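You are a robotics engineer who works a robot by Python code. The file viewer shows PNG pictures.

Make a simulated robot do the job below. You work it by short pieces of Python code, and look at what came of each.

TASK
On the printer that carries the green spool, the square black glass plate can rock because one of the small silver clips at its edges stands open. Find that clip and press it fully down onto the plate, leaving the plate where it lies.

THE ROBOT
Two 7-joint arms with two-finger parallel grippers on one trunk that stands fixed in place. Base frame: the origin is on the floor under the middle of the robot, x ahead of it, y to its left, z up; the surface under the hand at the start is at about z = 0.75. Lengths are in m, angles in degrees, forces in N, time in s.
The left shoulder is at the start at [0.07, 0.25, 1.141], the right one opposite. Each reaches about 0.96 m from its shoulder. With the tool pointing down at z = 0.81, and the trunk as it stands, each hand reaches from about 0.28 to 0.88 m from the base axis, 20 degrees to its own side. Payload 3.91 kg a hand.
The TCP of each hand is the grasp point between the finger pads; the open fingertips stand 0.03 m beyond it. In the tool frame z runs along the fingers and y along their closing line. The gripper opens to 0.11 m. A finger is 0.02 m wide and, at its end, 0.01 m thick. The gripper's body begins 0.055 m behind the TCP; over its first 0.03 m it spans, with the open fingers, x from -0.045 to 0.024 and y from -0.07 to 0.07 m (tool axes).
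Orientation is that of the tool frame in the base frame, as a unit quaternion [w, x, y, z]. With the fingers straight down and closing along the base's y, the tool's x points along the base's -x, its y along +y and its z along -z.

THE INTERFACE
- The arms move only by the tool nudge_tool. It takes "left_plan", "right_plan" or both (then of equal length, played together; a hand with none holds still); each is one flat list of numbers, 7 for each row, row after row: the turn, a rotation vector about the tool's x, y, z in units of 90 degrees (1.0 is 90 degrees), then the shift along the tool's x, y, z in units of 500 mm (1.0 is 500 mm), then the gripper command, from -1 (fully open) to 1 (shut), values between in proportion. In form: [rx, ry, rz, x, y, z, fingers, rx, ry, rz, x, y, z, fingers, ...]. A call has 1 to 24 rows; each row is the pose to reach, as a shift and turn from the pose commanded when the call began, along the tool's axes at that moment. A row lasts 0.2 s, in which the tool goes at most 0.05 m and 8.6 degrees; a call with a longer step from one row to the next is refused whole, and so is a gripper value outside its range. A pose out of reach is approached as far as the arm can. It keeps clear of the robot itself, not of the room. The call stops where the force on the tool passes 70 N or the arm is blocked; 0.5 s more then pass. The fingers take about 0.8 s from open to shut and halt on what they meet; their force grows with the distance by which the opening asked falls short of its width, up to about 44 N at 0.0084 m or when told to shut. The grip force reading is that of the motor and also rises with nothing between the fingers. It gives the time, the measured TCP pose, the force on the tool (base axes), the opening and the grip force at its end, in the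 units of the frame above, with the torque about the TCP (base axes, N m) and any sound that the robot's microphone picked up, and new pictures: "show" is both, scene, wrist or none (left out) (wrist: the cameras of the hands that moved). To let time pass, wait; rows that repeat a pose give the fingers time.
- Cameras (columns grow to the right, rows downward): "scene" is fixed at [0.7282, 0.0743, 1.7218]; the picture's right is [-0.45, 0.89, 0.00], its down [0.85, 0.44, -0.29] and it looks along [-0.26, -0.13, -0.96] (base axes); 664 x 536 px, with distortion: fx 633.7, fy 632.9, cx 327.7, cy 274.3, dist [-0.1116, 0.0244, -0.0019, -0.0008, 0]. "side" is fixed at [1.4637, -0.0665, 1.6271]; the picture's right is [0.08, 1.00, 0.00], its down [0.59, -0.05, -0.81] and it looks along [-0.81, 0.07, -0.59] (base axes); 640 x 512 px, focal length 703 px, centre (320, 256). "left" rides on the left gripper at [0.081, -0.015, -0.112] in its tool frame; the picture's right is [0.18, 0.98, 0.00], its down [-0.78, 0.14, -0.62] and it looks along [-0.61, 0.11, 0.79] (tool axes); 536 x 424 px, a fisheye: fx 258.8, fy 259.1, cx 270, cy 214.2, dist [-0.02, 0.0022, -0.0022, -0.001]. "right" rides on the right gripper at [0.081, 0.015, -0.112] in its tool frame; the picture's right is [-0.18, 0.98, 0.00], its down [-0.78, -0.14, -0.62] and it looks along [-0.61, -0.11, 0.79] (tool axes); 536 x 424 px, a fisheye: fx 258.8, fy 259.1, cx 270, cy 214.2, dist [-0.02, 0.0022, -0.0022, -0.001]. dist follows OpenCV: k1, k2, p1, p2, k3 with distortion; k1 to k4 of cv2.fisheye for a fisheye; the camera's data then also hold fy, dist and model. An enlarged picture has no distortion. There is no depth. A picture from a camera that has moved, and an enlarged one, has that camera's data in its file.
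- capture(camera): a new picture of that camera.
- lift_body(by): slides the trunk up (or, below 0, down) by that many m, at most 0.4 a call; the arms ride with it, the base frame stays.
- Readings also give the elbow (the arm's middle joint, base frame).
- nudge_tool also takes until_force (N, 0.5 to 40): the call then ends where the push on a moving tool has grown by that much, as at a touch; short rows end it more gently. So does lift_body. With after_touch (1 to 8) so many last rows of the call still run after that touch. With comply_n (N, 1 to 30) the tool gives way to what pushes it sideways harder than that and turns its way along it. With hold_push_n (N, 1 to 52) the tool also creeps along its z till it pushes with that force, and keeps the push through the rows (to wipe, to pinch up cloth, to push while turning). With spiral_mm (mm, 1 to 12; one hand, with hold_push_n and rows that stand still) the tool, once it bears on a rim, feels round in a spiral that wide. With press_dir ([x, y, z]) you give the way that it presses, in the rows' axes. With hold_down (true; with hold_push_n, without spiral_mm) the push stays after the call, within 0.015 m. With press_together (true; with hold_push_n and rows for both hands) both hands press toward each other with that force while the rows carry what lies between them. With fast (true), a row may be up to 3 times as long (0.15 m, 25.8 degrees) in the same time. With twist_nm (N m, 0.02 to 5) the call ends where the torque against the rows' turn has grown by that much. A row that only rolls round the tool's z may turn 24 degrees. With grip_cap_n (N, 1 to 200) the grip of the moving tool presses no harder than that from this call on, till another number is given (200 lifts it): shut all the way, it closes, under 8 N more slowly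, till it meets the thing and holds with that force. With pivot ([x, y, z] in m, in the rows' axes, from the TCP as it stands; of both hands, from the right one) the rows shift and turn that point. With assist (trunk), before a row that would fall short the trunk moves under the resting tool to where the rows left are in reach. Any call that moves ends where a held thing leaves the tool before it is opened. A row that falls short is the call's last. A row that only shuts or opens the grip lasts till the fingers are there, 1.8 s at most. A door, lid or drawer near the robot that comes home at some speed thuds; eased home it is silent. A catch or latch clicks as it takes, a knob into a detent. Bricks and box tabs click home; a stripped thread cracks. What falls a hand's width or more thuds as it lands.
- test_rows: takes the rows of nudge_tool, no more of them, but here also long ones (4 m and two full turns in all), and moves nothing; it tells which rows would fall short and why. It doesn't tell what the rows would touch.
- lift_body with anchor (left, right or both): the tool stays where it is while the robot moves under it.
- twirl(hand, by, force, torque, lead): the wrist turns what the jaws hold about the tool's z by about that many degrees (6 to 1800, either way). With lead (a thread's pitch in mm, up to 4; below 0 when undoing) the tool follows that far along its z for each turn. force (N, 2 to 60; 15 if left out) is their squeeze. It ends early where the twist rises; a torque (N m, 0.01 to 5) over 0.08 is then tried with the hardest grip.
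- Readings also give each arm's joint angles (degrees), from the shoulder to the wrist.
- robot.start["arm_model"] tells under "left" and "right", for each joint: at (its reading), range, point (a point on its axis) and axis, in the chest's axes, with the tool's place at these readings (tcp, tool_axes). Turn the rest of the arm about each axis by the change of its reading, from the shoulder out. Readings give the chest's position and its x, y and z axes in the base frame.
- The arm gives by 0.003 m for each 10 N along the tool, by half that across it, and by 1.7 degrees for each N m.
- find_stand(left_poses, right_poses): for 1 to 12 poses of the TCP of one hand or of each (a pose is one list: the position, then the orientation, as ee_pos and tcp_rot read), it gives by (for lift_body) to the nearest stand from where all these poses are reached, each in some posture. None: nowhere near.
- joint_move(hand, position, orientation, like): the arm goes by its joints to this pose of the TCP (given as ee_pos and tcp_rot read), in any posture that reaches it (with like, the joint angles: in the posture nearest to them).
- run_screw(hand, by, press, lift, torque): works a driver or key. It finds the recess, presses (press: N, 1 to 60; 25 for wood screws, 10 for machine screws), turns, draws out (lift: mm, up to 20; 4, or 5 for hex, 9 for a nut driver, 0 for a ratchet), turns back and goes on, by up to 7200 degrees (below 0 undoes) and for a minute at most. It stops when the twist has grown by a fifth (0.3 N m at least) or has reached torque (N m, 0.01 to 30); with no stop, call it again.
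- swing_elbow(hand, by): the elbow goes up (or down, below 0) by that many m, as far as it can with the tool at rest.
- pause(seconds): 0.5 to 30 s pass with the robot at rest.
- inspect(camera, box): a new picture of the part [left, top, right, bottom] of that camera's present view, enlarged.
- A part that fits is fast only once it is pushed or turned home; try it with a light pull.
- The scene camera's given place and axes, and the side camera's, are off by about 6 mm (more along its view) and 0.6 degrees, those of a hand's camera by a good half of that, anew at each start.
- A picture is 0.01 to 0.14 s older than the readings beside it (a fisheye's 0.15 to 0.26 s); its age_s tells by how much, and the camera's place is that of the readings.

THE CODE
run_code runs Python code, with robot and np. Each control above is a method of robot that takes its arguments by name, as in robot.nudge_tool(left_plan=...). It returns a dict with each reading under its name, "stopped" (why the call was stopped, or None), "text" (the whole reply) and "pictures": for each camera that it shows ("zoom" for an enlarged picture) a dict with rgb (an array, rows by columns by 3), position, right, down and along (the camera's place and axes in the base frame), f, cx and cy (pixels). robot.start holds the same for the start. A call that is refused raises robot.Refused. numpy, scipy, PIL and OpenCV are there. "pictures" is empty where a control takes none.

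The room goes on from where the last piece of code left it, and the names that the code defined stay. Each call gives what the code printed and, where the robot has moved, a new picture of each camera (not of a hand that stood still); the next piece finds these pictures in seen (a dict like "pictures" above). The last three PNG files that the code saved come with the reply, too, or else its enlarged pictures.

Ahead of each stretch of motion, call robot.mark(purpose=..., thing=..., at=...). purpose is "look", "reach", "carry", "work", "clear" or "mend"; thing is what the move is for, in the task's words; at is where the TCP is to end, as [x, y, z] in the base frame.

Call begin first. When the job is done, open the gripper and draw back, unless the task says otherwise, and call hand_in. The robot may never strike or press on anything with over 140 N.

Request:
begin()

```text
The code runs in /workdir/runs/start0.
t: 0.0
left_ee_pos: [0.4966, 0.2499, 1.0694]
left_tcp_rot: [0.001, 0.0, 1.0, 0.0]
left_wrist_force: [-0.9, 0.4, 1.0]
left_ft_torque: [0.0, 0.01, 0.02]
left_gripper_width: 0.1098
left_gripper_force: 0.1
left_joint angles: [90.9, 53.4, -71.3, 116.7, -80.7, 106.9, -115.3]
left_elbow: [0.3226, 0.5593, 1.1513]
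right_ee_pos: [0.4018, -0.1331, 1.1444]
right_tcp_rot: [-0.001, -0.001, 1.0, 0.0]
right_wrist_force: [0.9, 0.9, 0.5]
right_ft_torque: [0.03, 0.02, 0.0]
right_gripper_width: 0.1101
right_gripper_force: 0.0
right_joint angles: [98.8, 37.6, -65.0, 123.9, -66.1, 110.4, -87.8]
right_elbow: [0.3913, -0.4783, 1.1973]
trunk travel left (down, up): [-0.576, 0.364]
chest position: [0.0034, 0.0, 1.14]
chest axes: [[1.0, 0.0, -0.0036], [0.0, 1.0, -0.0004], [0.0036, 0.0004, 1.0]]
at 0 s; pictures: scene, right, left, side
```

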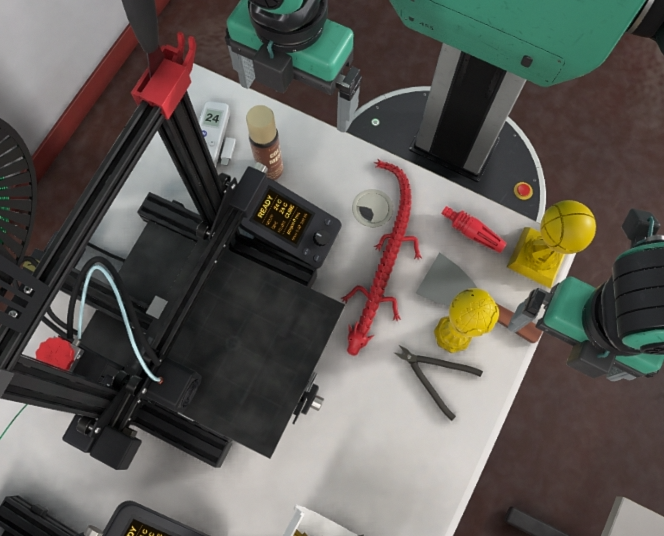

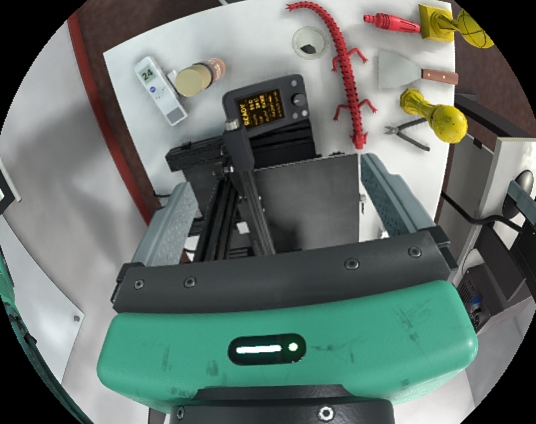

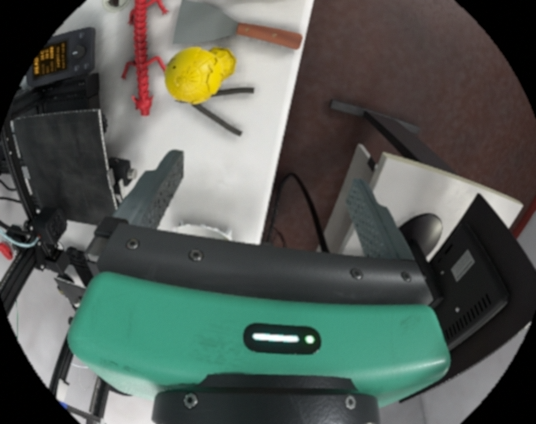

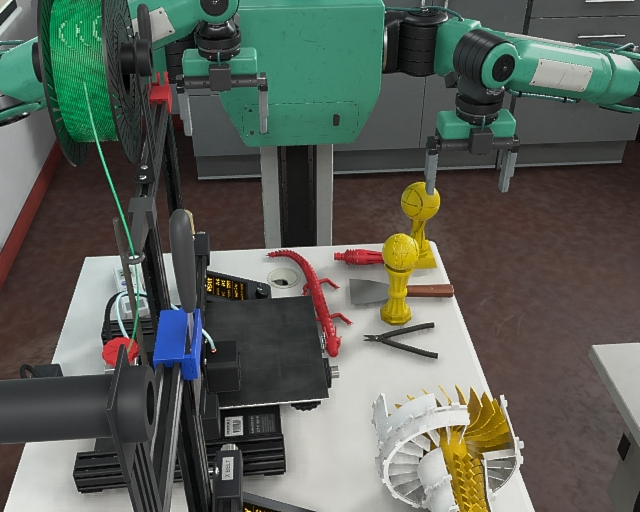

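```python
from PIL import Image
print(robot.start.keys())
for k,v in robot.start['pictures'].items():
    print(k,{a:b for a,b in v.items() if a!='rgb'})
def sv(p,n):
    Image.fromarray(p['rgb']).save(n+'.png')
a=robot.inspect(camera='scene',box=[130,230,370,470]);sv(a['pictures']['zoom'],'a')
print({k:v for k,v in a['pictures']['zoom'].items() if k!='rgb'}, a['pictures']['zoom']['rgb'].shape)
b=robot.inspect(camera='side',box=[190,280,360,420]);sv(b['pictures']['zoom'],'b')
c=robot.inspect(camera='right',box=[220,130,390,270]);sv(c['pictures']['zoom'],'c')
```

```text
dict_keys(['stopped', 'text', 't', 'left_ee_pos', 'left_tcp_rot', 'left_wrist_force', 'left_ft_torque', 'left_gripper_width', 'left_gripper_force', 'left_joint angles', 'left_elbow', 'right_ee_pos', 'right_tcp_rot', 'right_wrist_force', 'right_ft_torque', 'right_gripper_width', 'right_gripper_force', 'right_joint angles', 'right_elbow', 'trunk travel left (down, up)', 'chest position', 'chest axes', 'pictures', 'arm_model'])
scene {'position': array([0.7282, 0.0743, 1.7218]), 'right': array([-0.4547,  0.8907,  0.    ]), 'down': array([ 0.8524,  0.4351, -0.29  ]), 'along': array([-0.2583, -0.1319, -0.957 ]), 'f': 633.7, 'cx': 327.7, 'cy': 274.3, 'fy': 632.9, 'dist': array([-0.1116,  0.0244, -0.0019, -0.0008,  0.    ]), 'model': 'radial', 'age_s': 0.121}
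right {'position': array([ 0.321 , -0.1206,  1.2556]), 'right': array([ 0.1772,  0.9841, -0.0014]), 'down': array([ 0.7767, -0.139 ,  0.6144]), 'along': array([ 0.6044, -0.11  , -0.789 ]), 'f': 258.8, 'cx': 270.0, 'cy': 214.2, 'fy': 259.1, 'dist': array([-0.02  ,  0.0022, -0.0022, -0.001 ]), 'model': 'fisheye', 'age_s': 0.179}
left {'position': array([0.4157, 0.2353, 1.1822]), 'right': array([-0.1769,  0.9843, -0.0023]), 'down': array([0.7758, 0.1409, 0.6151]), 'along': array([ 0.6057,  0.1071, -0.7885]), 'f': 258.8, 'cx': 270.0, 'cy': 214.2, 'fy': 259.1, 'dist': array([-0.02  ,  0.0022, -0.0022, -0.001 ]), 'model': 'fisheye', 'age_s': 0.22}
side {'position': array([ 1.4637, -0.0665,  1.6271]), 'right': array([0.0826, 0.9966, 0.    ]), 'down': array([ 0.5867, -0.0486, -0.8083]), 'along': array([-0.8056,  0.0668, -0.5887]), 'f': 703.4, 'cx': 320.0, 'cy': 256.0, 'age_s': 0.111}
{'position': array([0.7282, 0.0743, 1.7218]), 'right': array([-0.4547,  0.8907,  0.    ]), 'down': array([ 0.8524,  0.4351, -0.29  ]), 'along': array([-0.2583, -0.1319, -0.957 ]), 'f': 1385.2, 'cx': 505.9, 'cy': 97.7, 'age_s': 0.121} (536, 664, 3)
at 0 s; pictures: a.png, b.png, c.png
```

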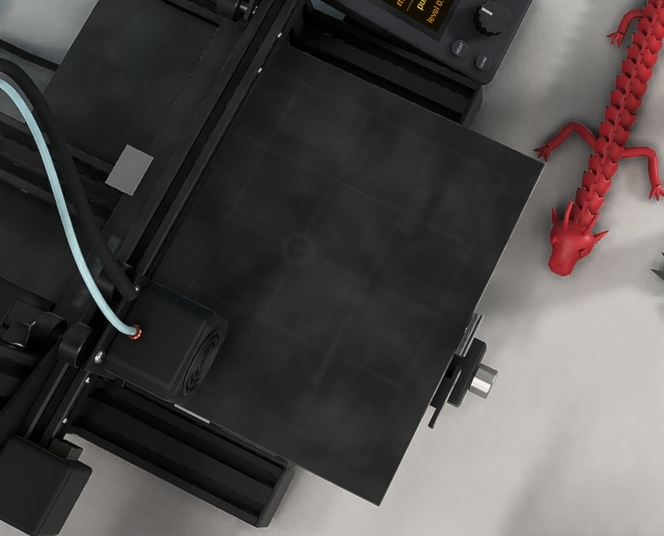

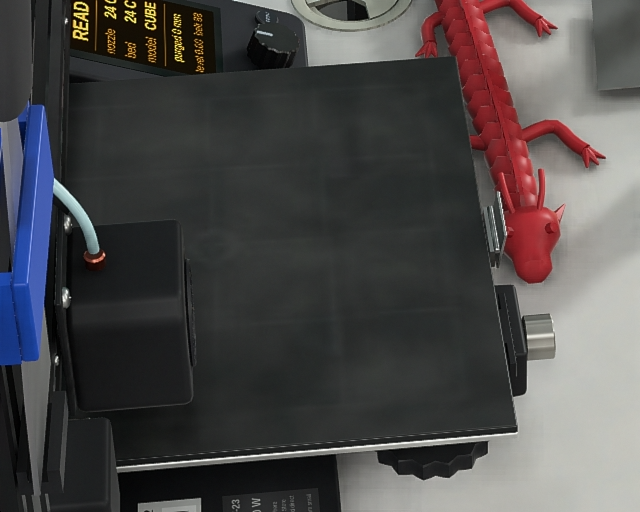

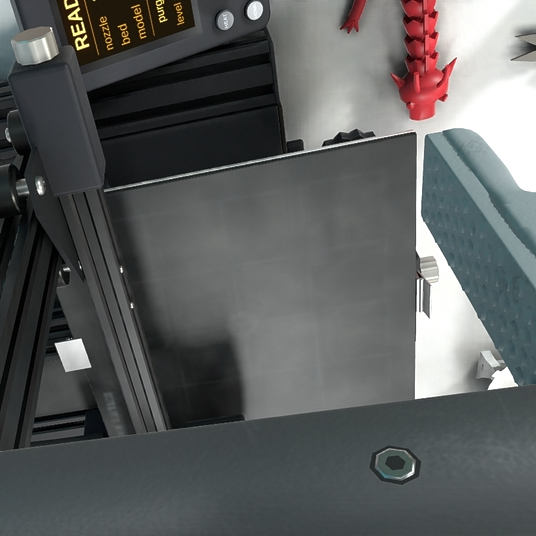

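```python
Z={}
def ins(cam,box,n):
    r=robot.inspect(camera=cam,box=box)['pictures']['zoom']; Z[n]=r; sv(r,n); return r
ins('scene',[285,370,340,425],'s1')
ins('side',[305,320,350,360],'d1')
ins('right',[340,198,375,238],'r1')
```

```text
at 0 s; pictures: s1.png, d1.png, r1.png
```

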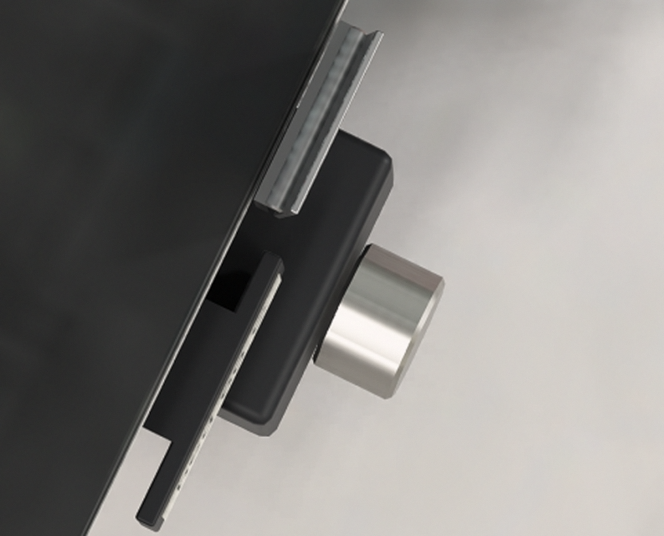

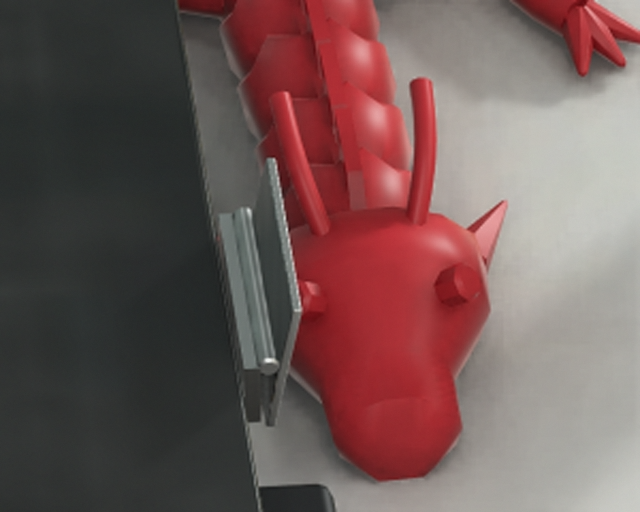

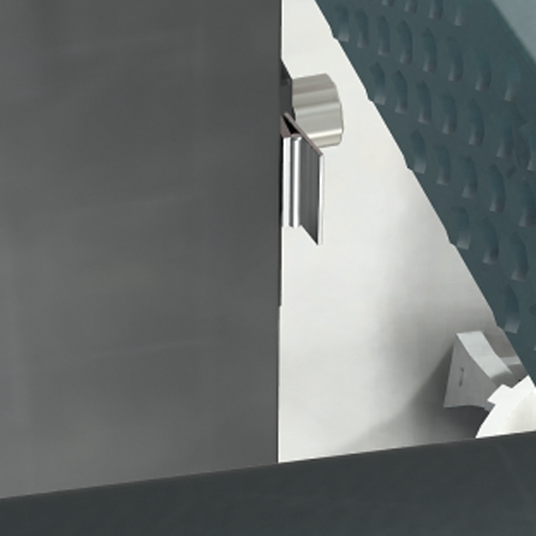

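```python
ins('left',[0,90,160,250],'l0')
ins('left',[85,140,145,200],'l1')
ins('scene',[135,285,185,335],'s2')
```

```text
at 0 s; pictures: l0.png, l1.png, s2.png
```

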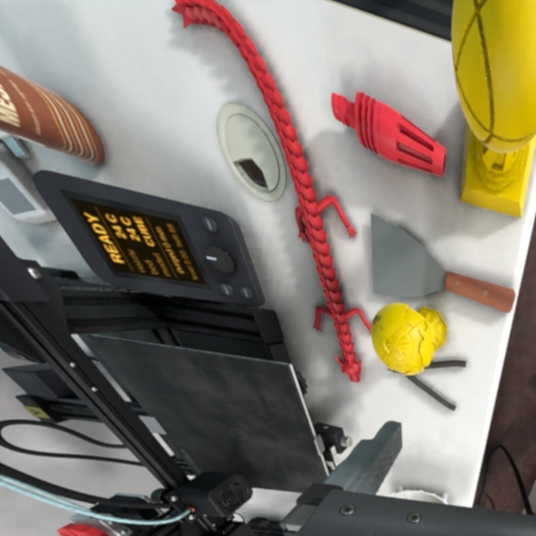

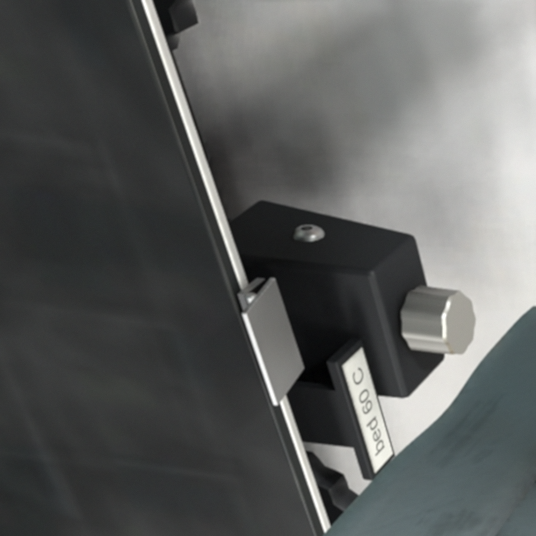

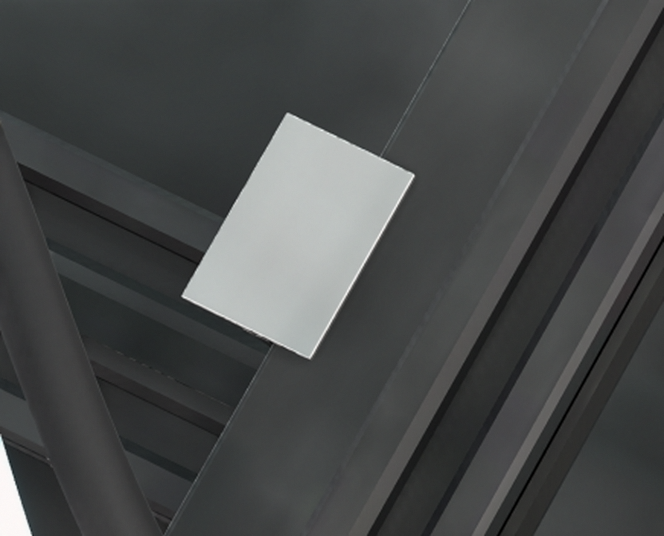

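```python
Z['a']=a['pictures']['zoom'];Z['b']=b['pictures']['zoom'];Z['c']=c['pictures']['zoom']
import cv2
for k,v in robot.start['pictures'].items(): Z[k]=v
def ray(p,u,v):
    if isinstance(p,str): p=Z[p]
    if 'dist' in p:
        K=np.array([[p['f'],0,p['cx']],[0,p['fy'],p['cy']],[0,0,1.]])
        pt=np.array([[[u,v]]],float)
        if p['model']=='fisheye': x,y=cv2.fisheye.undistortPoints(pt,K,np.array(p['dist'],float))[0,0]
        else: x,y=cv2.undistortPoints(pt,K,np.array(p['dist'],float))[0,0]
    else: x,y=(u-p['cx'])/p['f'],(v-p['cy'])/p['f']
    d=np.array(p['right'])*x+np.array(p['down'])*y+np.array(p['along'])
    return np.array(p['position']),d/np.linalg.norm(d)
def tri(*obs):
    A=np.zeros((3,3));B=np.zeros(3);rs=[ray(*o) for o in obs]
    for o,d in rs:
        M=np.eye(3)-np.outer(d,d);A+=M;B+=M@o
    X=np.linalg.solve(A,B)
    return X.round(4),[round(float(np.linalg.norm(np.cross(X-o,d))),4) for o,d in rs]
def onz(p,u,v,z):
    o,d=ray(p,u,v);return (o+d*(z-o[2])/d[2]).round(4)
print('top -x',tri(('s1',381,33),('d1',272,159),('r1',322,153),('l1',243,311)))
print('top +x',tri(('s1',296,213),('d1',298,309),('r1',320,244),('l1',277,404)))
print('bot -x',tri(('r1',284,115),('l1',273,278)))
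print('top -x',tri(('r1',322,153),('l1',243,311)))
print('top +x',tri(('r1',320,244),('l1',277,404)))
print('bot +x',tri(('d1',272,424),('l1',304,369)))
print('hinge +x',tri(('s1',274,211),('d1',268,366),('r1',294,226)))
print('hinge -x',tri(('s1',358,27),('d1',242,212),('r1',294,138),('l1',250,297)))
print('plate -x+y',tri(('a',545,163),('b',455,56),('c',415,133),('l0',291,364)))
print('plate +x+y',tri(('a',380,505),('b',516,427)))
print('closed clip',tri(('s2',414,175),('c',82,339)),tri(('s2',312,358),('c',90,368)),tri(('s2',288,113),('c',55,343)),tri(('s2',182,296),('c',65,372)))
print('trophy',tri(('scene',474,312),('side',400,251),('left',193,75)))
print('trophy2',tri(('scene',568,226),('side',420,201)))
print('hotend tube',tri(('a',136,332),('b',94,259)))
```

```text
top -x (array([0.6272, 0.0083, 0.8648]), [0.001, 0.0009, 0.0014, 0.0021])
top +x (array([0.6551, 0.0093, 0.865 ]), [0.0009, 0.0006, 0.0014, 0.0017])
bot -x (array([0.6257, 0.0052, 0.8489]), [0.0009, 0.0009])
top -x (array([0.6245, 0.0087, 0.868 ]), [0.0006, 0.0006])
top +x (array([0.6526, 0.0098, 0.8676]), [0.0008, 0.0008])
bot +x (array([0.6549, 0.0057, 0.8456]), [0.0009, 0.0009])
hinge +x (array([0.6563, 0.006 , 0.8564]), [0.0008, 0.0003, 0.0009])
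hinge -x (array([0.6277, 0.0045, 0.8566]), [0.0007, 0.0009, 0.0011, 0.0013])
plate -x+y (array([ 0.5216, -0.0022,  0.8549]), [0.0007, 0.0004, 0.0016, 0.0019])
plate +x+y (array([0.7563, 0.0042, 0.8547]), [0.0006, 0.0006])
closed clip (array([ 0.6345, -0.2261,  0.8624]), [0.0008, 0.0008]) (array([ 0.6618, -0.2261,  0.862 ]), [0.0, 0.0]) (array([ 0.6348, -0.2456,  0.8622]), [0.0007, 0.0007]) (array([ 0.6625, -0.2452,  0.8622]), [0.0005, 0.0005])
trophy (array([0.4618, 0.159 , 0.8972]), [0.0019, 0.0005, 0.0022])
trophy2 (array([0.2821, 0.2328, 0.8877]), [0.0006, 0.0006])
hotend tube (array([ 0.7339, -0.1564,  0.9381]), [0.0, 0.0])
at 0 s; pictures: none, as the robot has not moved
```

```python
ins('side',[410,120,530,210],'f1')
ins('scene',[500,270,570,340],'f2')
ins('left',[100,163,122,185],'l2')
```

```text
at 0 s; pictures: f1.png, f2.png, l2.png
```

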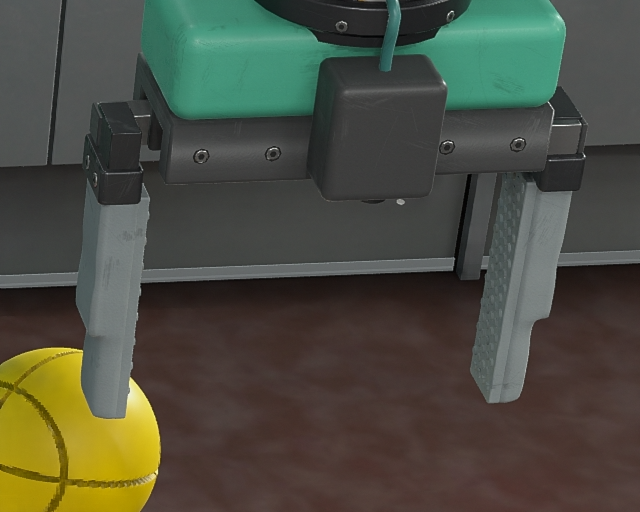

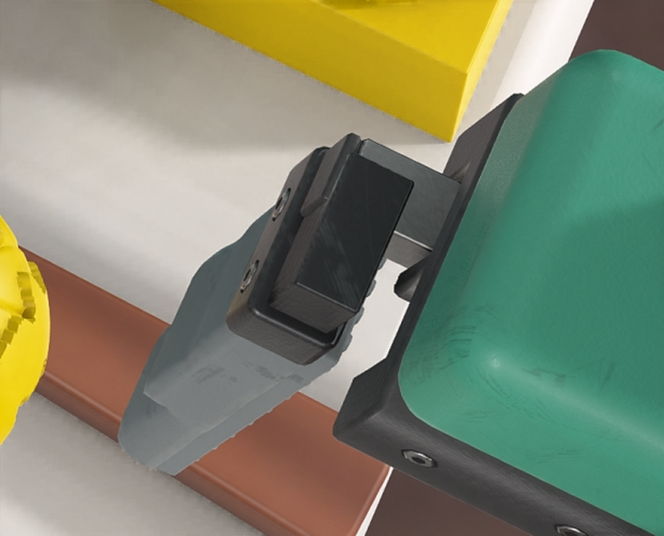

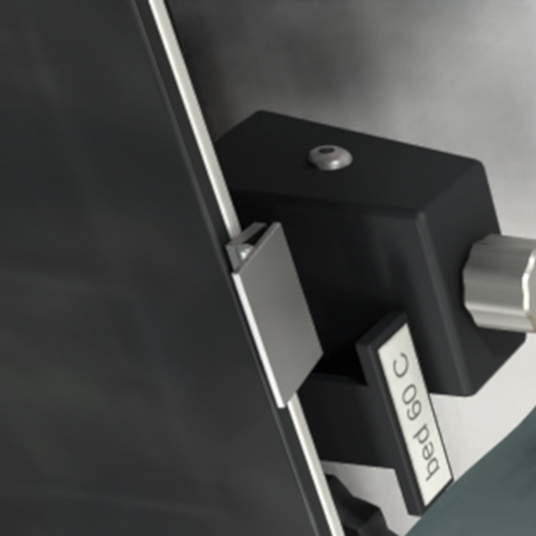

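```python
from scipy.spatial.transform import Rotation as Rot
def q2R(q): return Rot.from_quat([q[1],q[2],q[3],q[0]])
last=robot.start
Rw=Rot.from_euler('z',1.6,degrees=True)*q2R([0,0,1,0])
def plan(pts,Rs=None,g=1.0):
    p0=np.array(last['left_ee_pos']);R0=q2R(last['left_tcp_rot']);out=[]
    for i,p in enumerate(pts):
        rv=np.zeros(3) if Rs is None else (R0.inv()*Rs[i]).as_rotvec()/(np.pi/2)
        out+=list(rv)+list(R0.inv().apply(np.array(p)-p0)/0.5)+[g if np.isscalar(g) else g[i]]
    return [float(x) for x in out]
p0=np.array(last['left_ee_pos']);R0=q2R(last['left_tcp_rot'])
tgt=np.array([0.640,0.031,0.902])
N=11;pts=[];Rs=[]
for i in range(1,N+1):
    t=i/N;s=3*t*t-2*t**3
    p=p0+(tgt-p0)*s
    p[2]=p0[2]+(tgt[2]-p0[2])*s**1.5
    pts.append(p);Rs.append(R0*Rot.from_rotvec((R0.inv()*Rw).as_rotvec()*s))
pl=plan(pts,Rs,1.0)
print(np.linalg.norm(np.diff([p0]+pts,axis=0),axis=1).round(3))
t=robot.test_rows(left_plan=pl);print(t['text'])
```

```text
[0.006 0.017 0.026 0.034 0.04  0.043 0.043 0.04  0.033 0.023 0.008]
every row is in reach
at 0 s; pictures: scene, side
```

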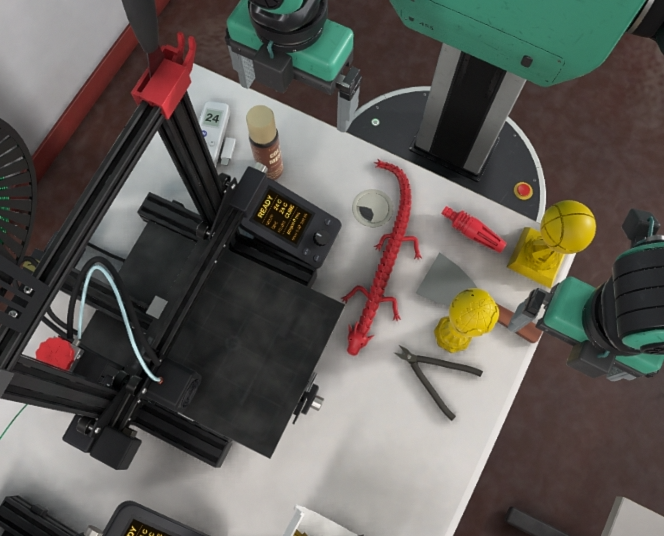

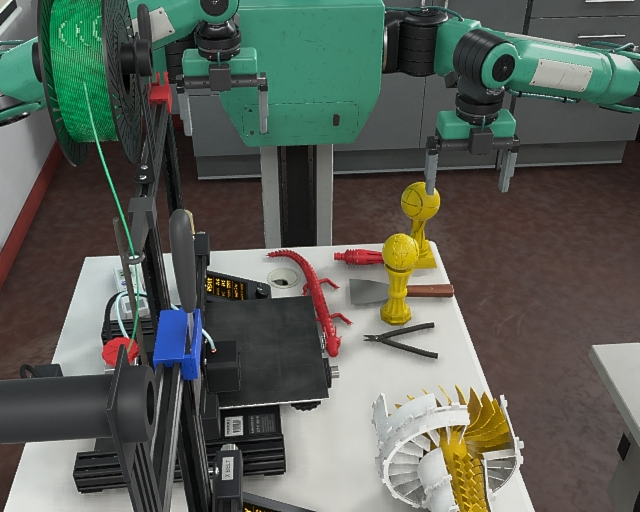

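```python
robot.mark(purpose='reach',thing='open silver clip',at=[float(x) for x in tgt])
last=robot.nudge_tool(left_plan=pl);print(last['text'])
ins('side',[305,315,360,360],'d2')
ins('left',[200,130,320,250],'l3')
ins('right',[335,190,385,240],'r2')
```

```text
t: 3.3
left_ee_pos: [0.6396, 0.0282, 0.9044]
left_tcp_rot: [0.0, -0.014, 1.0, 0.0]
left_wrist_force: [0.2, -0.2, -0.1]
left_ft_torque: [0.01, 0.04, 0.03]
left_gripper_width: 0.0
left_gripper_force: 29.0
left_joint angles: [82.8, 17.6, -85.9, 81.7, -97.3, 90.9, -114.6]
left_elbow: [0.4506, 0.3526, 1.0953]
right_ee_pos: [0.4017, -0.1355, 1.1442]
right_tcp_rot: [-0.001, -0.001, 1.0, 0.0]
right_wrist_force: [-0.6, 0.4, 1.1]
right_ft_torque: [-0.01, -0.01, 0.03]
right_gripper_width: 0.1101
right_gripper_force: 0.1
right_joint angles: [98.8, 37.6, -65.0, 124.0, -66.1, 110.4, -87.7]
right_elbow: [0.3919, -0.4818, 1.2005]
left joints allow a turn about the tool's z of: [50.0, -290.0]
trunk travel left (down, up): [-0.576, 0.364]
chest position: [0.0042, 0.0001, 1.1411]
chest axes: [[1.0, 0.0, -0.0042], [0.0, 1.0, 0.0005], [0.0042, -0.0005, 1.0]]
at 3 s; pictures: scene, left, side, d2.png, l3.png, r2.png
```

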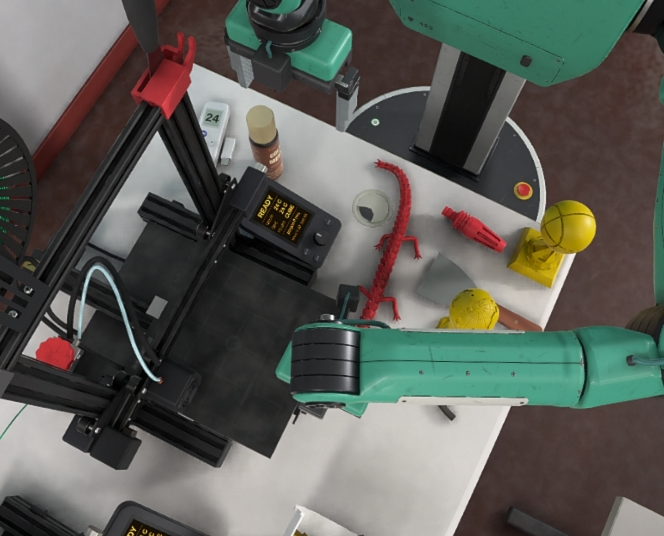

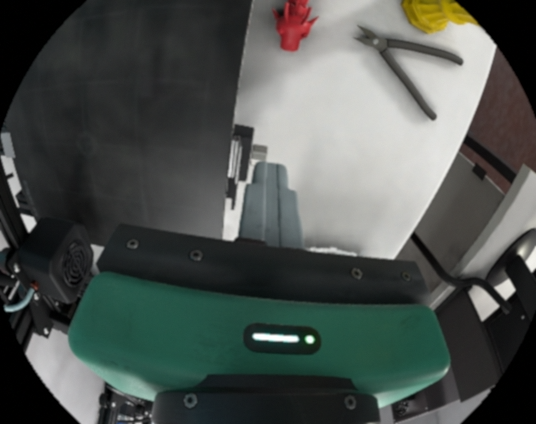

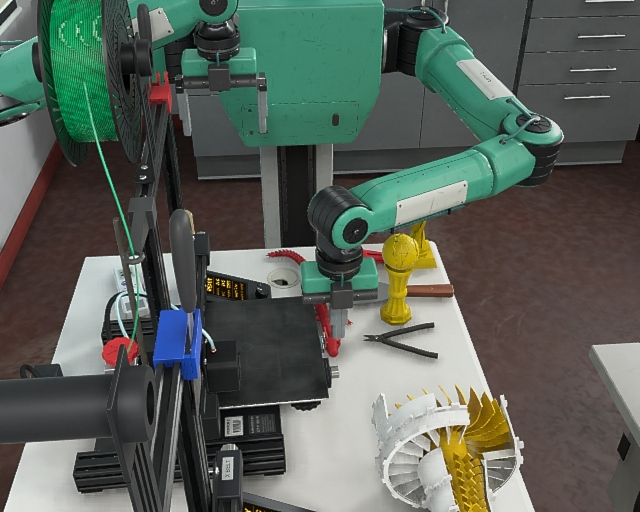

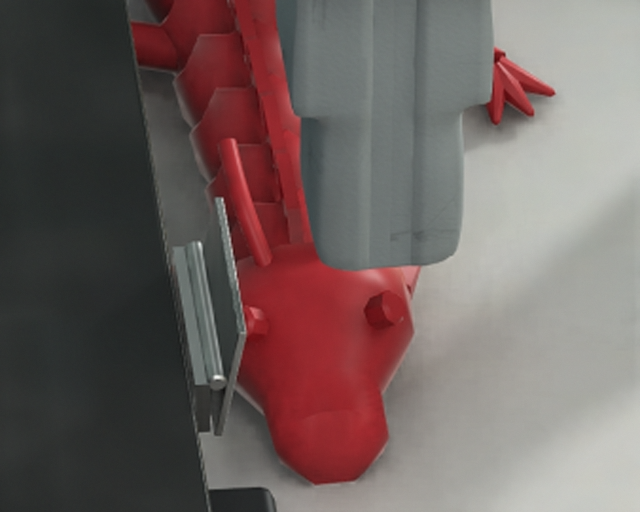

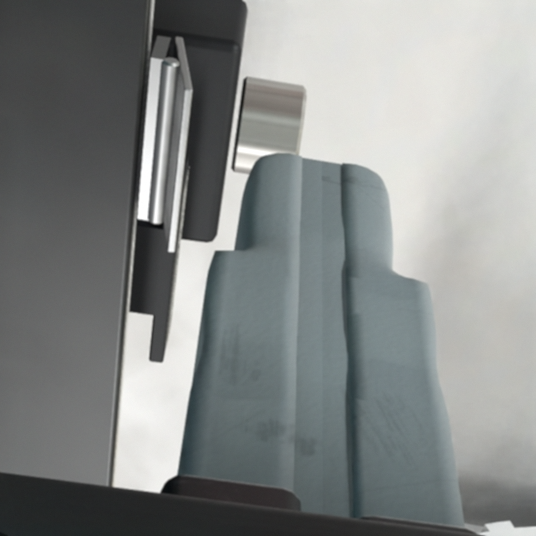

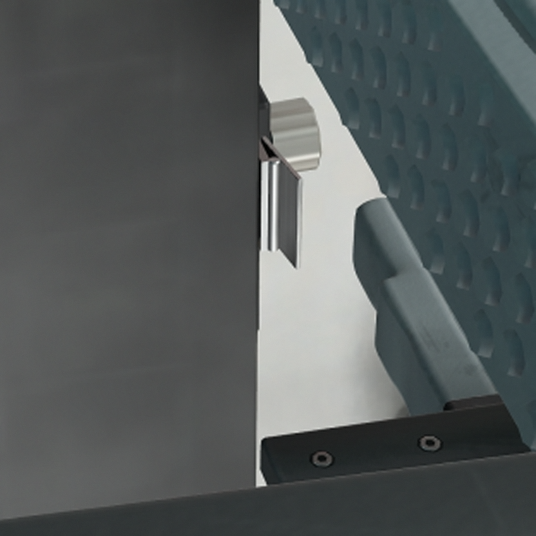

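```python
def proj(p,X):
    if isinstance(p,str): p=Z[p]
    d=np.array(X)-p['position'];z=d@p['along']
    return np.array([p['cx']+p['f']*(d@p['right'])/z,p['cy']+p['f']*(d@p['down'])/z]).round(1)
P=np.array(last['left_ee_pos']);R=q2R(last['left_tcp_rot'])
T=lambda v:P+R.apply(v)
def fix(n,X,u,v):
    o,d=ray(n,u,v);e=(X-o)-d*((X-o)@d)
    q=dict(Z[n]);q['position']=o+e;Z[n+'c']=q;print(n,proj(n,X),(u,v),e.round(4))
fix('d2',T([-0.0095,0,0.03]),392,267)
fix('l3',T([0.0095,0,0.03]),322,159)
fix('r2',T([0.0095,-0.009,0.03]),358,204)
for s in ['','c']:
    print('top -x',tri(('d2'+s,220,199),('l3'+s,188,90),('r2'+s,300,177)),tri(('d2'+s,220,199),('l3'+s,188,90)))
    print('top +x',tri(('d2'+s,243,334),('l3'+s,172,251),('r2'+s,298,268)),tri(('d2'+s,243,334),('l3'+s,172,251)))
    print('hinge -x',tri(('d2'+s,195,247),('l3'+s,171,62)))
    print('hinge +x',tri(('d2'+s,217,382),('l3'+s,156,220)))
print(proj('d2c',T([-0.01,-0.01,0.03])),proj('d2c',T([-0.01,0.01,0.03])),proj('l3c',T([0.01,-0.01,0.03])),proj('l3c',T([0.01,0.01,0.03])))
ins('left',[218,128,258,168],'l4')
ins('side',[316,336,336,356],'d3')
```

```text
d2 [375.8 239.6] (392, 267) [-0.0027 -0.002   0.0027]
l3 [316.2 164.7] (322, 159) [ 0.0009 -0.0007  0.0004]
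r2 [346.1 206.2] (358, 204) [ 0.0006 -0.0026 -0.0005]
top -x (array([0.6273, 0.0093, 0.8645]), [0.0007, 0.0013, 0.0018]) (array([0.6273, 0.0084, 0.8638]), [0.0004, 0.0004])
top +x (array([0.6552, 0.0102, 0.8647]), [0.0008, 0.0011, 0.0018]) (array([0.6552, 0.0094, 0.864 ]), [0.0002, 0.0002])
hinge -x (array([0.6273, 0.0049, 0.8549]), [0.0004, 0.0004])
hinge +x (array([0.6552, 0.0058, 0.8552]), [0.0002, 0.0002])
top -x (array([0.626 , 0.0072, 0.8676]), [0.0005, 0.0007, 0.0006]) (array([0.6264, 0.007 , 0.8681]), [0.0004, 0.0004])
top +x (array([0.6536, 0.0081, 0.8677]), [0.0007, 0.0005, 0.0004]) (array([0.6539, 0.008 , 0.8679]), [0.0006, 0.0006])
hinge -x (array([0.6264, 0.0036, 0.8592]), [0.0005, 0.0005])
hinge +x (array([0.6539, 0.0044, 0.8591]), [0.0006, 0.0006])
[320.9 274.5] [464.5 263.6] [253.8 144.7] [390.4 167. ]
at 3 s; pictures: l4.png, d3.png
```

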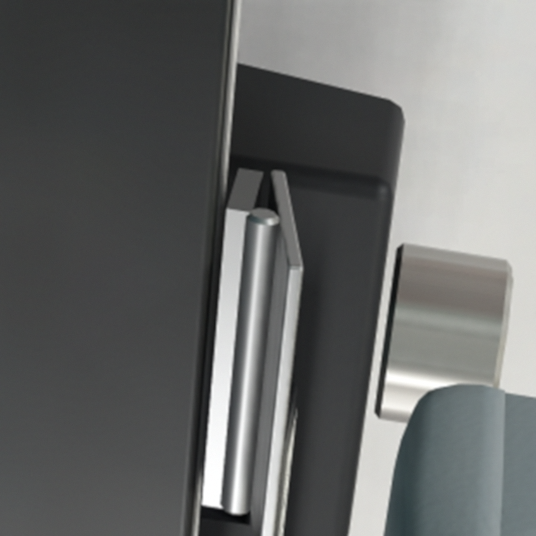

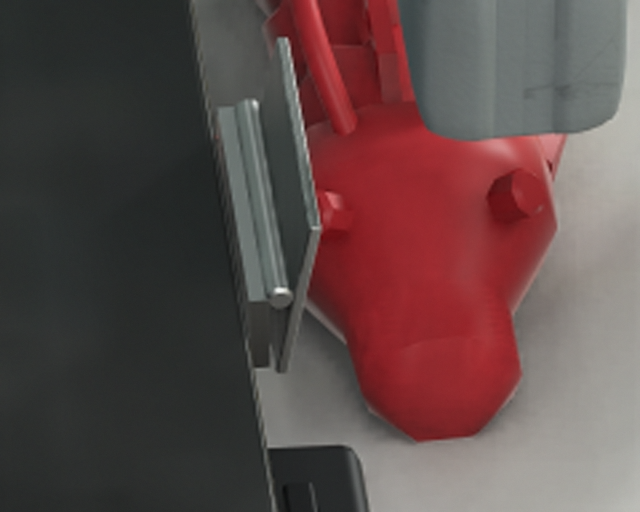

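```python
ins('scene',[130,230,370,470],'a1')
pts=[[0.640,0.0265,0.899],[0.640,0.0235,0.8948],[0.640,0.0195,0.8936]]+[[0.640+0.0008*k/6,0.0195-0.0275*k/6,0.8936] for k in range(1,7)]
robot.mark(purpose='work',thing='open silver clip',at=pts[-1])
last=robot.nudge_tool(left_plan=plan(pts),until_force=8);print(last['text'])
ins('side',[305,315,360,360],'d4')
ins('left',[210,110,330,230],'l5')
ins('right',[335,190,385,240],'r3')
```

```text
t: 5.6
left_ee_pos: [0.6403, -0.0043, 0.8922]
left_tcp_rot: [0.0, -0.014, 1.0, 0.002]
left_wrist_force: [-1.2, 4.7, 1.4]
left_ft_torque: [0.07, -0.02, -0.03]
left_gripper_width: 0.0
left_gripper_force: 28.7
left_joint angles: [82.2, 13.2, -86.7, 78.3, -98.1, 90.2, -113.5]
left_elbow: [0.4609, 0.322, 1.0905]
right_ee_pos: [0.4016, -0.1352, 1.1442]
right_tcp_rot: [-0.001, -0.001, 1.0, 0.0]
right_wrist_force: [-0.2, 0.9, -0.2]
right_ft_torque: [0.0, 0.02, -0.01]
right_gripper_width: 0.1101
right_gripper_force: 0.0
right_joint angles: [98.8, 37.6, -65.0, 124.0, -66.1, 110.5, -87.7]
right_elbow: [0.3919, -0.4818, 1.2005]
left joints allow a turn about the tool's z of: [50.0, -290.0]
trunk travel left (down, up): [-0.576, 0.364]
chest position: [0.0042, 0.0005, 1.1411]
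chest axes: [[1.0, 0.0, -0.0042], [0.0, 1.0, 0.0002], [0.0042, -0.0002, 1.0]]
at 6 s; pictures: scene, left, side, d4.png, l5.png, r3.png
```

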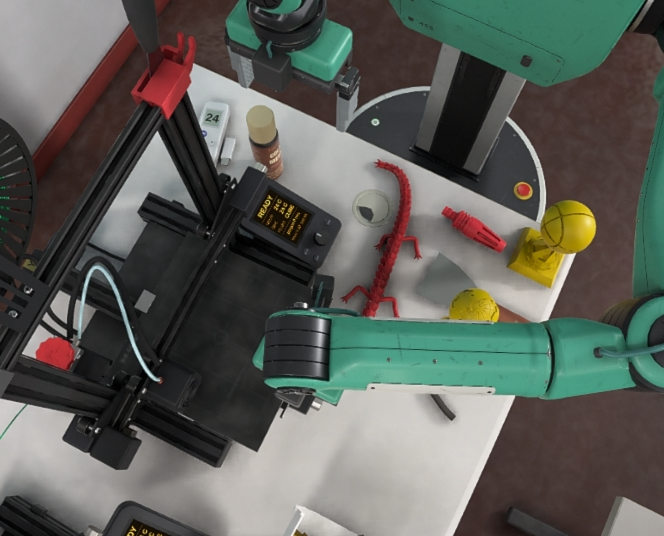

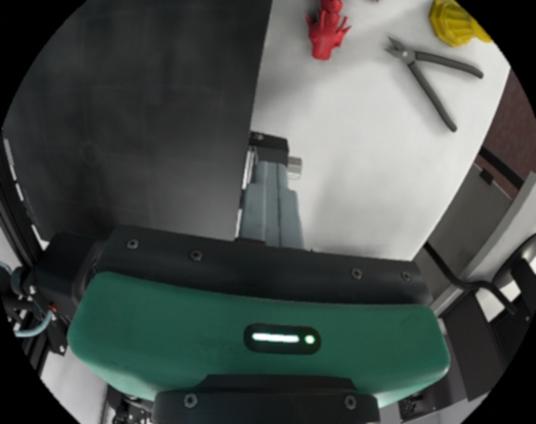

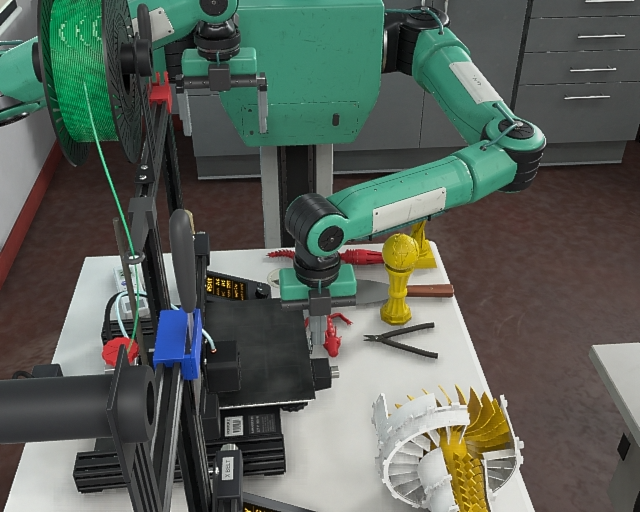

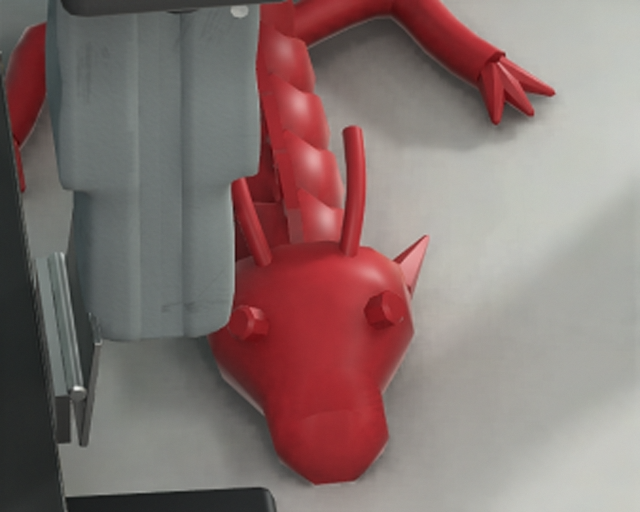

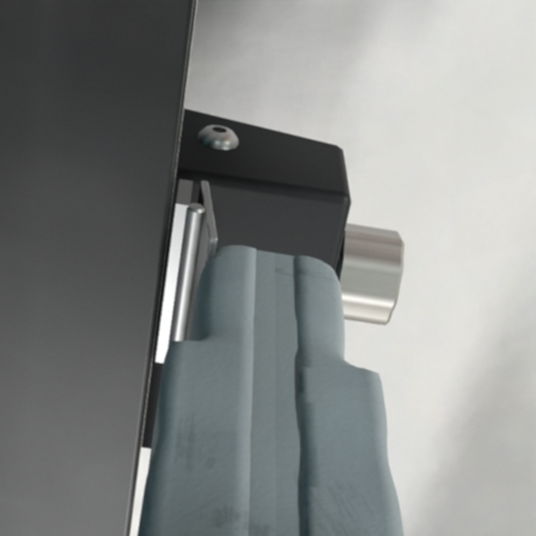

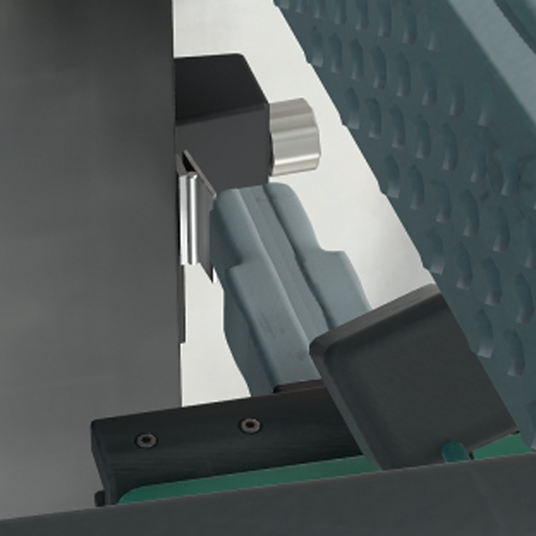

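```python
print(last['stopped'])
P=np.array(last['left_ee_pos']);R=q2R(last['left_tcp_rot'])
ins('left',[234,136,274,176],'l6')
ins('side',[302,337,322,357],'d5')
ins('side',[190,280,360,420],'b2')
```

```text
None
at 6 s; pictures: l6.png, d5.png, b2.png
```

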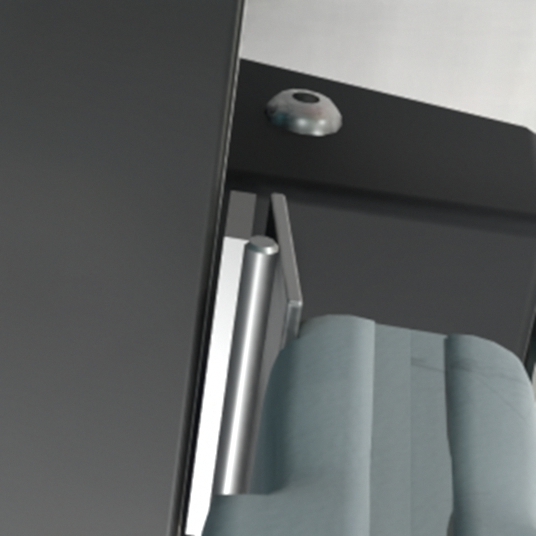

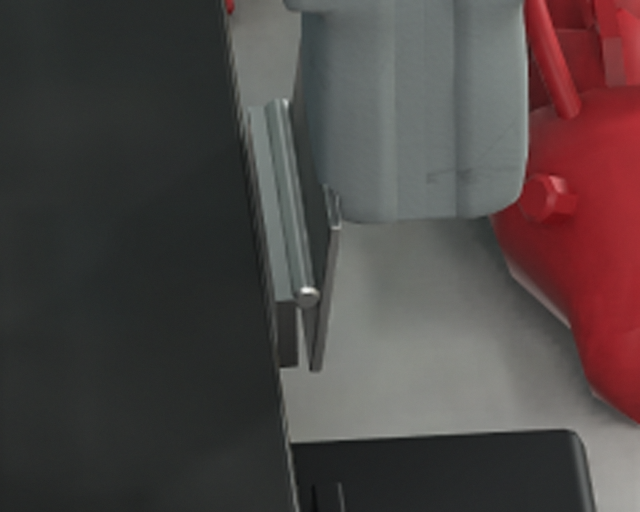

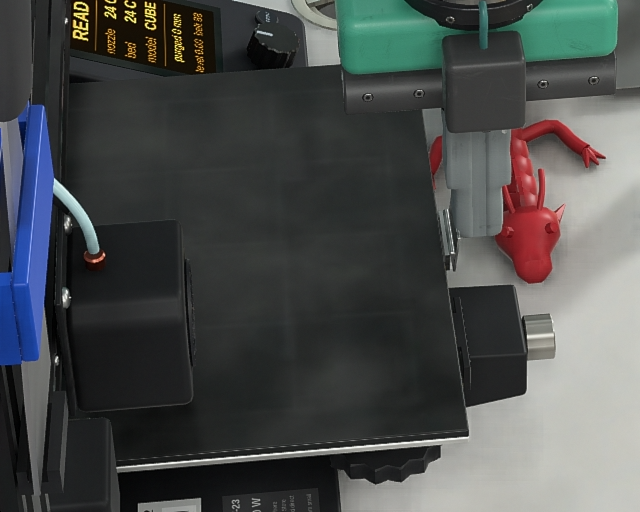

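```python
fix('d4',T([-0.0095,0,0.03]),163,338)
fix('l5',T([0.0095,0,0.03]),276,252)
fix('d5',T([-0.0095,0,0.03]),427,219)
fix('l6',T([0.0095,0,0.03]),411,329)
print('hinge -x',tri(('d5c',277,107),('l6c',262,246)))
print('hinge +x',tri(('d5c',308,296),('l6c',229,520)))
print('bot -x',onz('l6c',279,195,0.849))
def onx(p,u,v,x):
    o,d=ray(p,u,v);return (o+d*(x-o[0])/d[0]).round(4)
for n,x,ps in [('d5c',0.6545,[(308,296),(336,227),(316,370)]),('l6c',0.627,[(262,246),(296,303),(279,195)])]:
    q=[onx(n,*p,x) for p in ps];d=q[1]-q[2];print(n,q,np.degrees(np.arctan2(d[2],-d[1])))
for n,x,ps in [('d3',0.6552,[(280,297),(314,230),(282,370)]),('l4',0.6273,[(264,217),(296,267),(278,171)])]:
    q=[onx(n,*p,x) for p in ps];d=q[1]-q[2];print(n,q,np.degrees(np.arctan2(d[2],-d[1])))
print('bed',onz('b2',467,431,0.855)-onz('b',516,427,0.855), onz('d5',308,296,0.855)-onz('d3',280,297,0.855))
```

```text
d4 [142.8 321.4] (163, 338) [-0.0018 -0.0027  0.0016]
l5 [276.1 266.5] (276, 252) [0.0019 0.0004 0.0009]
d5 [398.8 195.9] (427, 219) [-0.0017 -0.0027  0.0016]
l6 [412.2 354.5] (411, 329) [0.0017 0.0005 0.0009]
hinge -x (array([ 0.6281, -0.0171,  0.8582]), [0.0001, 0.0001])
hinge +x (array([ 0.6544, -0.0158,  0.8571]), [0.0003, 0.0003])
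bot -x [ 0.6276 -0.0161  0.849 ]
d5c [array([ 0.6545, -0.0161,  0.8572]), array([ 0.6545, -0.0132,  0.8663]), array([ 0.6545, -0.0153,  0.8471])] 96.24191434741505
l6c [array([ 0.627 , -0.0171,  0.8607]), array([ 0.627 , -0.0141,  0.8693]), array([ 0.627 , -0.0161,  0.8505])] 96.07245640720772
d3 [array([0.6552, 0.0061, 0.8551]), array([0.6552, 0.0094, 0.8639]), array([0.6552, 0.0063, 0.8452])] 99.41262943686613
l4 [array([0.6273, 0.0046, 0.8548]), array([0.6273, 0.008 , 0.8635]), array([0.6273, 0.0047, 0.8442])] 99.70285723285234
bed [ 0.0005 -0.0197  0.    ] [ 0.0006 -0.0194  0.    ]
at 6 s; pictures: none, as the robot has not moved
```

```python
def rel(ds,g=1.0):
    p0=np.array(last['left_ee_pos']);return plan([p0+np.array(d)/1000 for d in ds],None,g)
def endat(ds): return [float(x) for x in np.array(last['left_ee_pos'])+np.array(ds[-1])/1000]
ds=[[0,0,2],[0,-0.8,3.5],[0.05,-2.2,3.8],[0.1,-3.6,3.8]]
robot.mark(purpose='work',thing='open silver clip',at=endat(ds))
last=robot.nudge_tool(left_plan=rel(ds));print(last['text'])
ins('left',[234,136,274,176],'l7')
ins('side',[302,337,322,357],'d6')
```

```text
t: 6.8
left_ee_pos: [0.6415, -0.0077, 0.8932]
left_tcp_rot: [-0.002, -0.015, 1.0, 0.005]
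left_wrist_force: [-0.1, 5.3, -5.4]
left_ft_torque: [0.16, -0.03, 0.02]
left_gripper_width: 0.0
left_gripper_force: 28.8
left_joint angles: [82.3, 12.6, -86.7, 77.8, -98.0, 90.5, -113.3]
left_elbow: [0.4603, 0.3187, 1.0895]
right_ee_pos: [0.4031, -0.1351, 1.144]
right_tcp_rot: [-0.001, -0.001, 1.0, 0.0]
right_wrist_force: [-0.1, 0.1, -0.3]
right_ft_torque: [0.0, 0.0, -0.01]
right_gripper_width: 0.1101
right_gripper_force: 0.1
right_joint angles: [98.8, 37.6, -65.0, 124.0, -66.1, 110.5, -87.7]
right_elbow: [0.3919, -0.4818, 1.2005]
left joints allow a turn about the tool's z of: [50.0, -290.0]
trunk travel left (down, up): [-0.576, 0.364]
chest position: [0.0055, 0.0005, 1.1404]
chest axes: [[1.0, 0.0001, -0.0047], [-0.0001, 1.0, 0.0002], [0.0047, -0.0002, 1.0]]
at 7 s; pictures: scene, left, side, l7.png, d6.png
```

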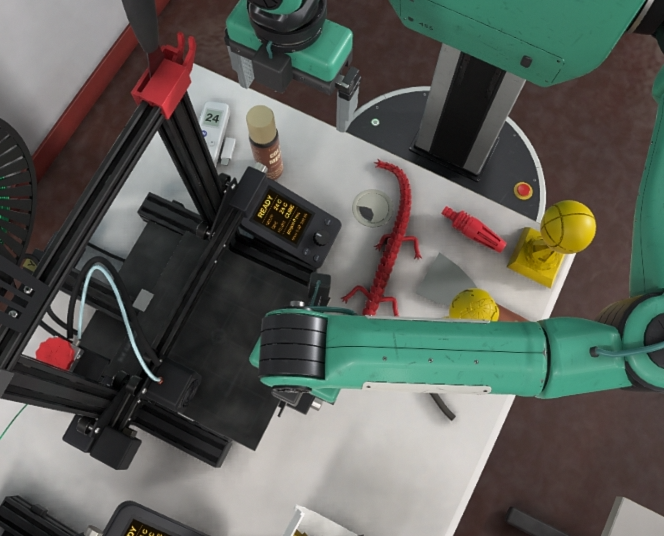

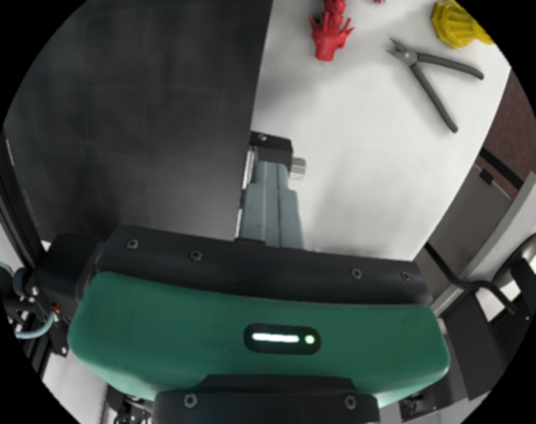

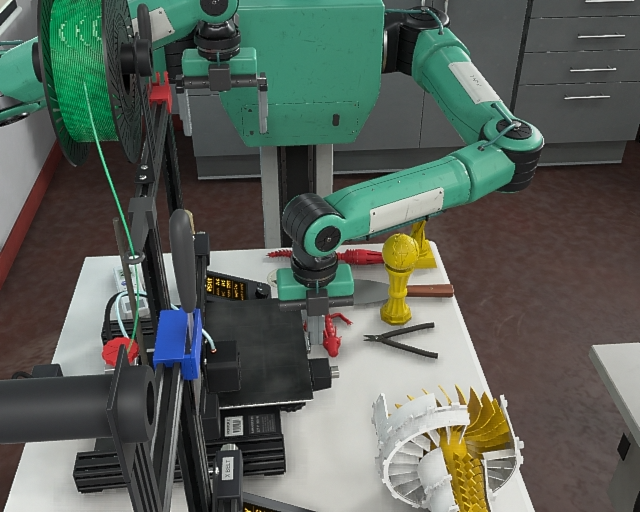

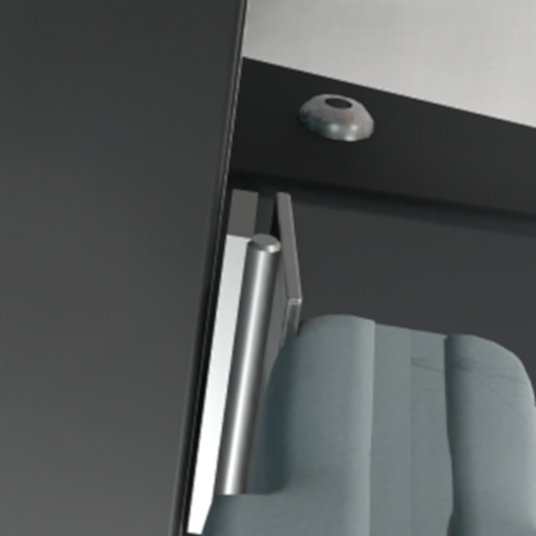

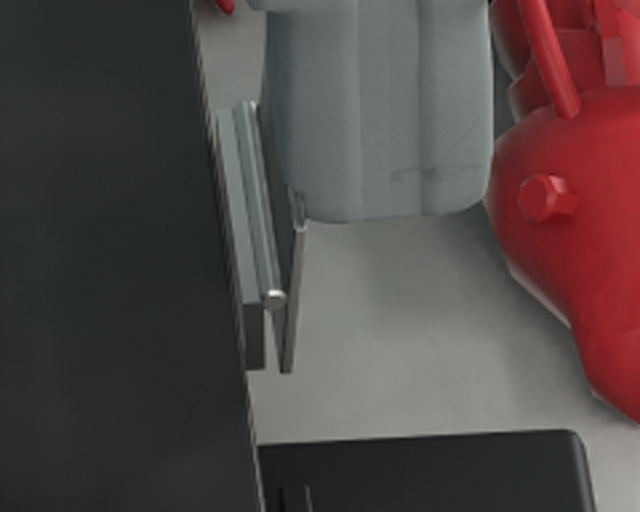

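```python
ds=[[0,2,0],[0,3,5],[0,3,12]]
robot.mark(purpose='mend',thing='open silver clip',at=endat(ds))
last=robot.nudge_tool(left_plan=rel(ds));print(last['text'])
ins('left',[228,122,268,162],'l8')
ins('side',[302,337,322,357],'d7')
ins('right',[330,195,365,230],'r4')
```

```text
t: 7.8
left_ee_pos: [0.6393, -0.0072, 0.9092]
left_tcp_rot: [0.001, -0.014, 1.0, 0.001]
left_wrist_force: [0.3, -0.2, -0.4]
left_ft_torque: [0.01, 0.0, -0.03]
left_gripper_width: 0.0
left_gripper_force: 28.2
left_joint angles: [83.3, 13.0, -85.9, 78.4, -97.1, 91.2, -113.3]
left_elbow: [0.462, 0.3217, 1.0994]
right_ee_pos: [0.4014, -0.1367, 1.1449]
right_tcp_rot: [-0.001, -0.001, 1.0, 0.0]
right_wrist_force: [0.1, 1.1, 0.6]
right_ft_torque: [0.01, -0.03, -0.04]
right_gripper_width: 0.1101
right_gripper_force: 0.1
right_joint angles: [98.8, 37.6, -65.0, 124.0, -66.1, 110.4, -87.7]
right_elbow: [0.3919, -0.4818, 1.2005]
left joints allow a turn about the tool's z of: [50.0, -290.0]
trunk travel left (down, up): [-0.576, 0.364]
chest position: [0.0045, -0.0008, 1.1408]
chest axes: [[1.0, -0.0002, -0.0043], [0.0002, 1.0, 0.0006], [0.0043, -0.0006, 1.0]]
at 8 s; pictures: scene, left, side, l8.png, d7.png, r4.png
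```

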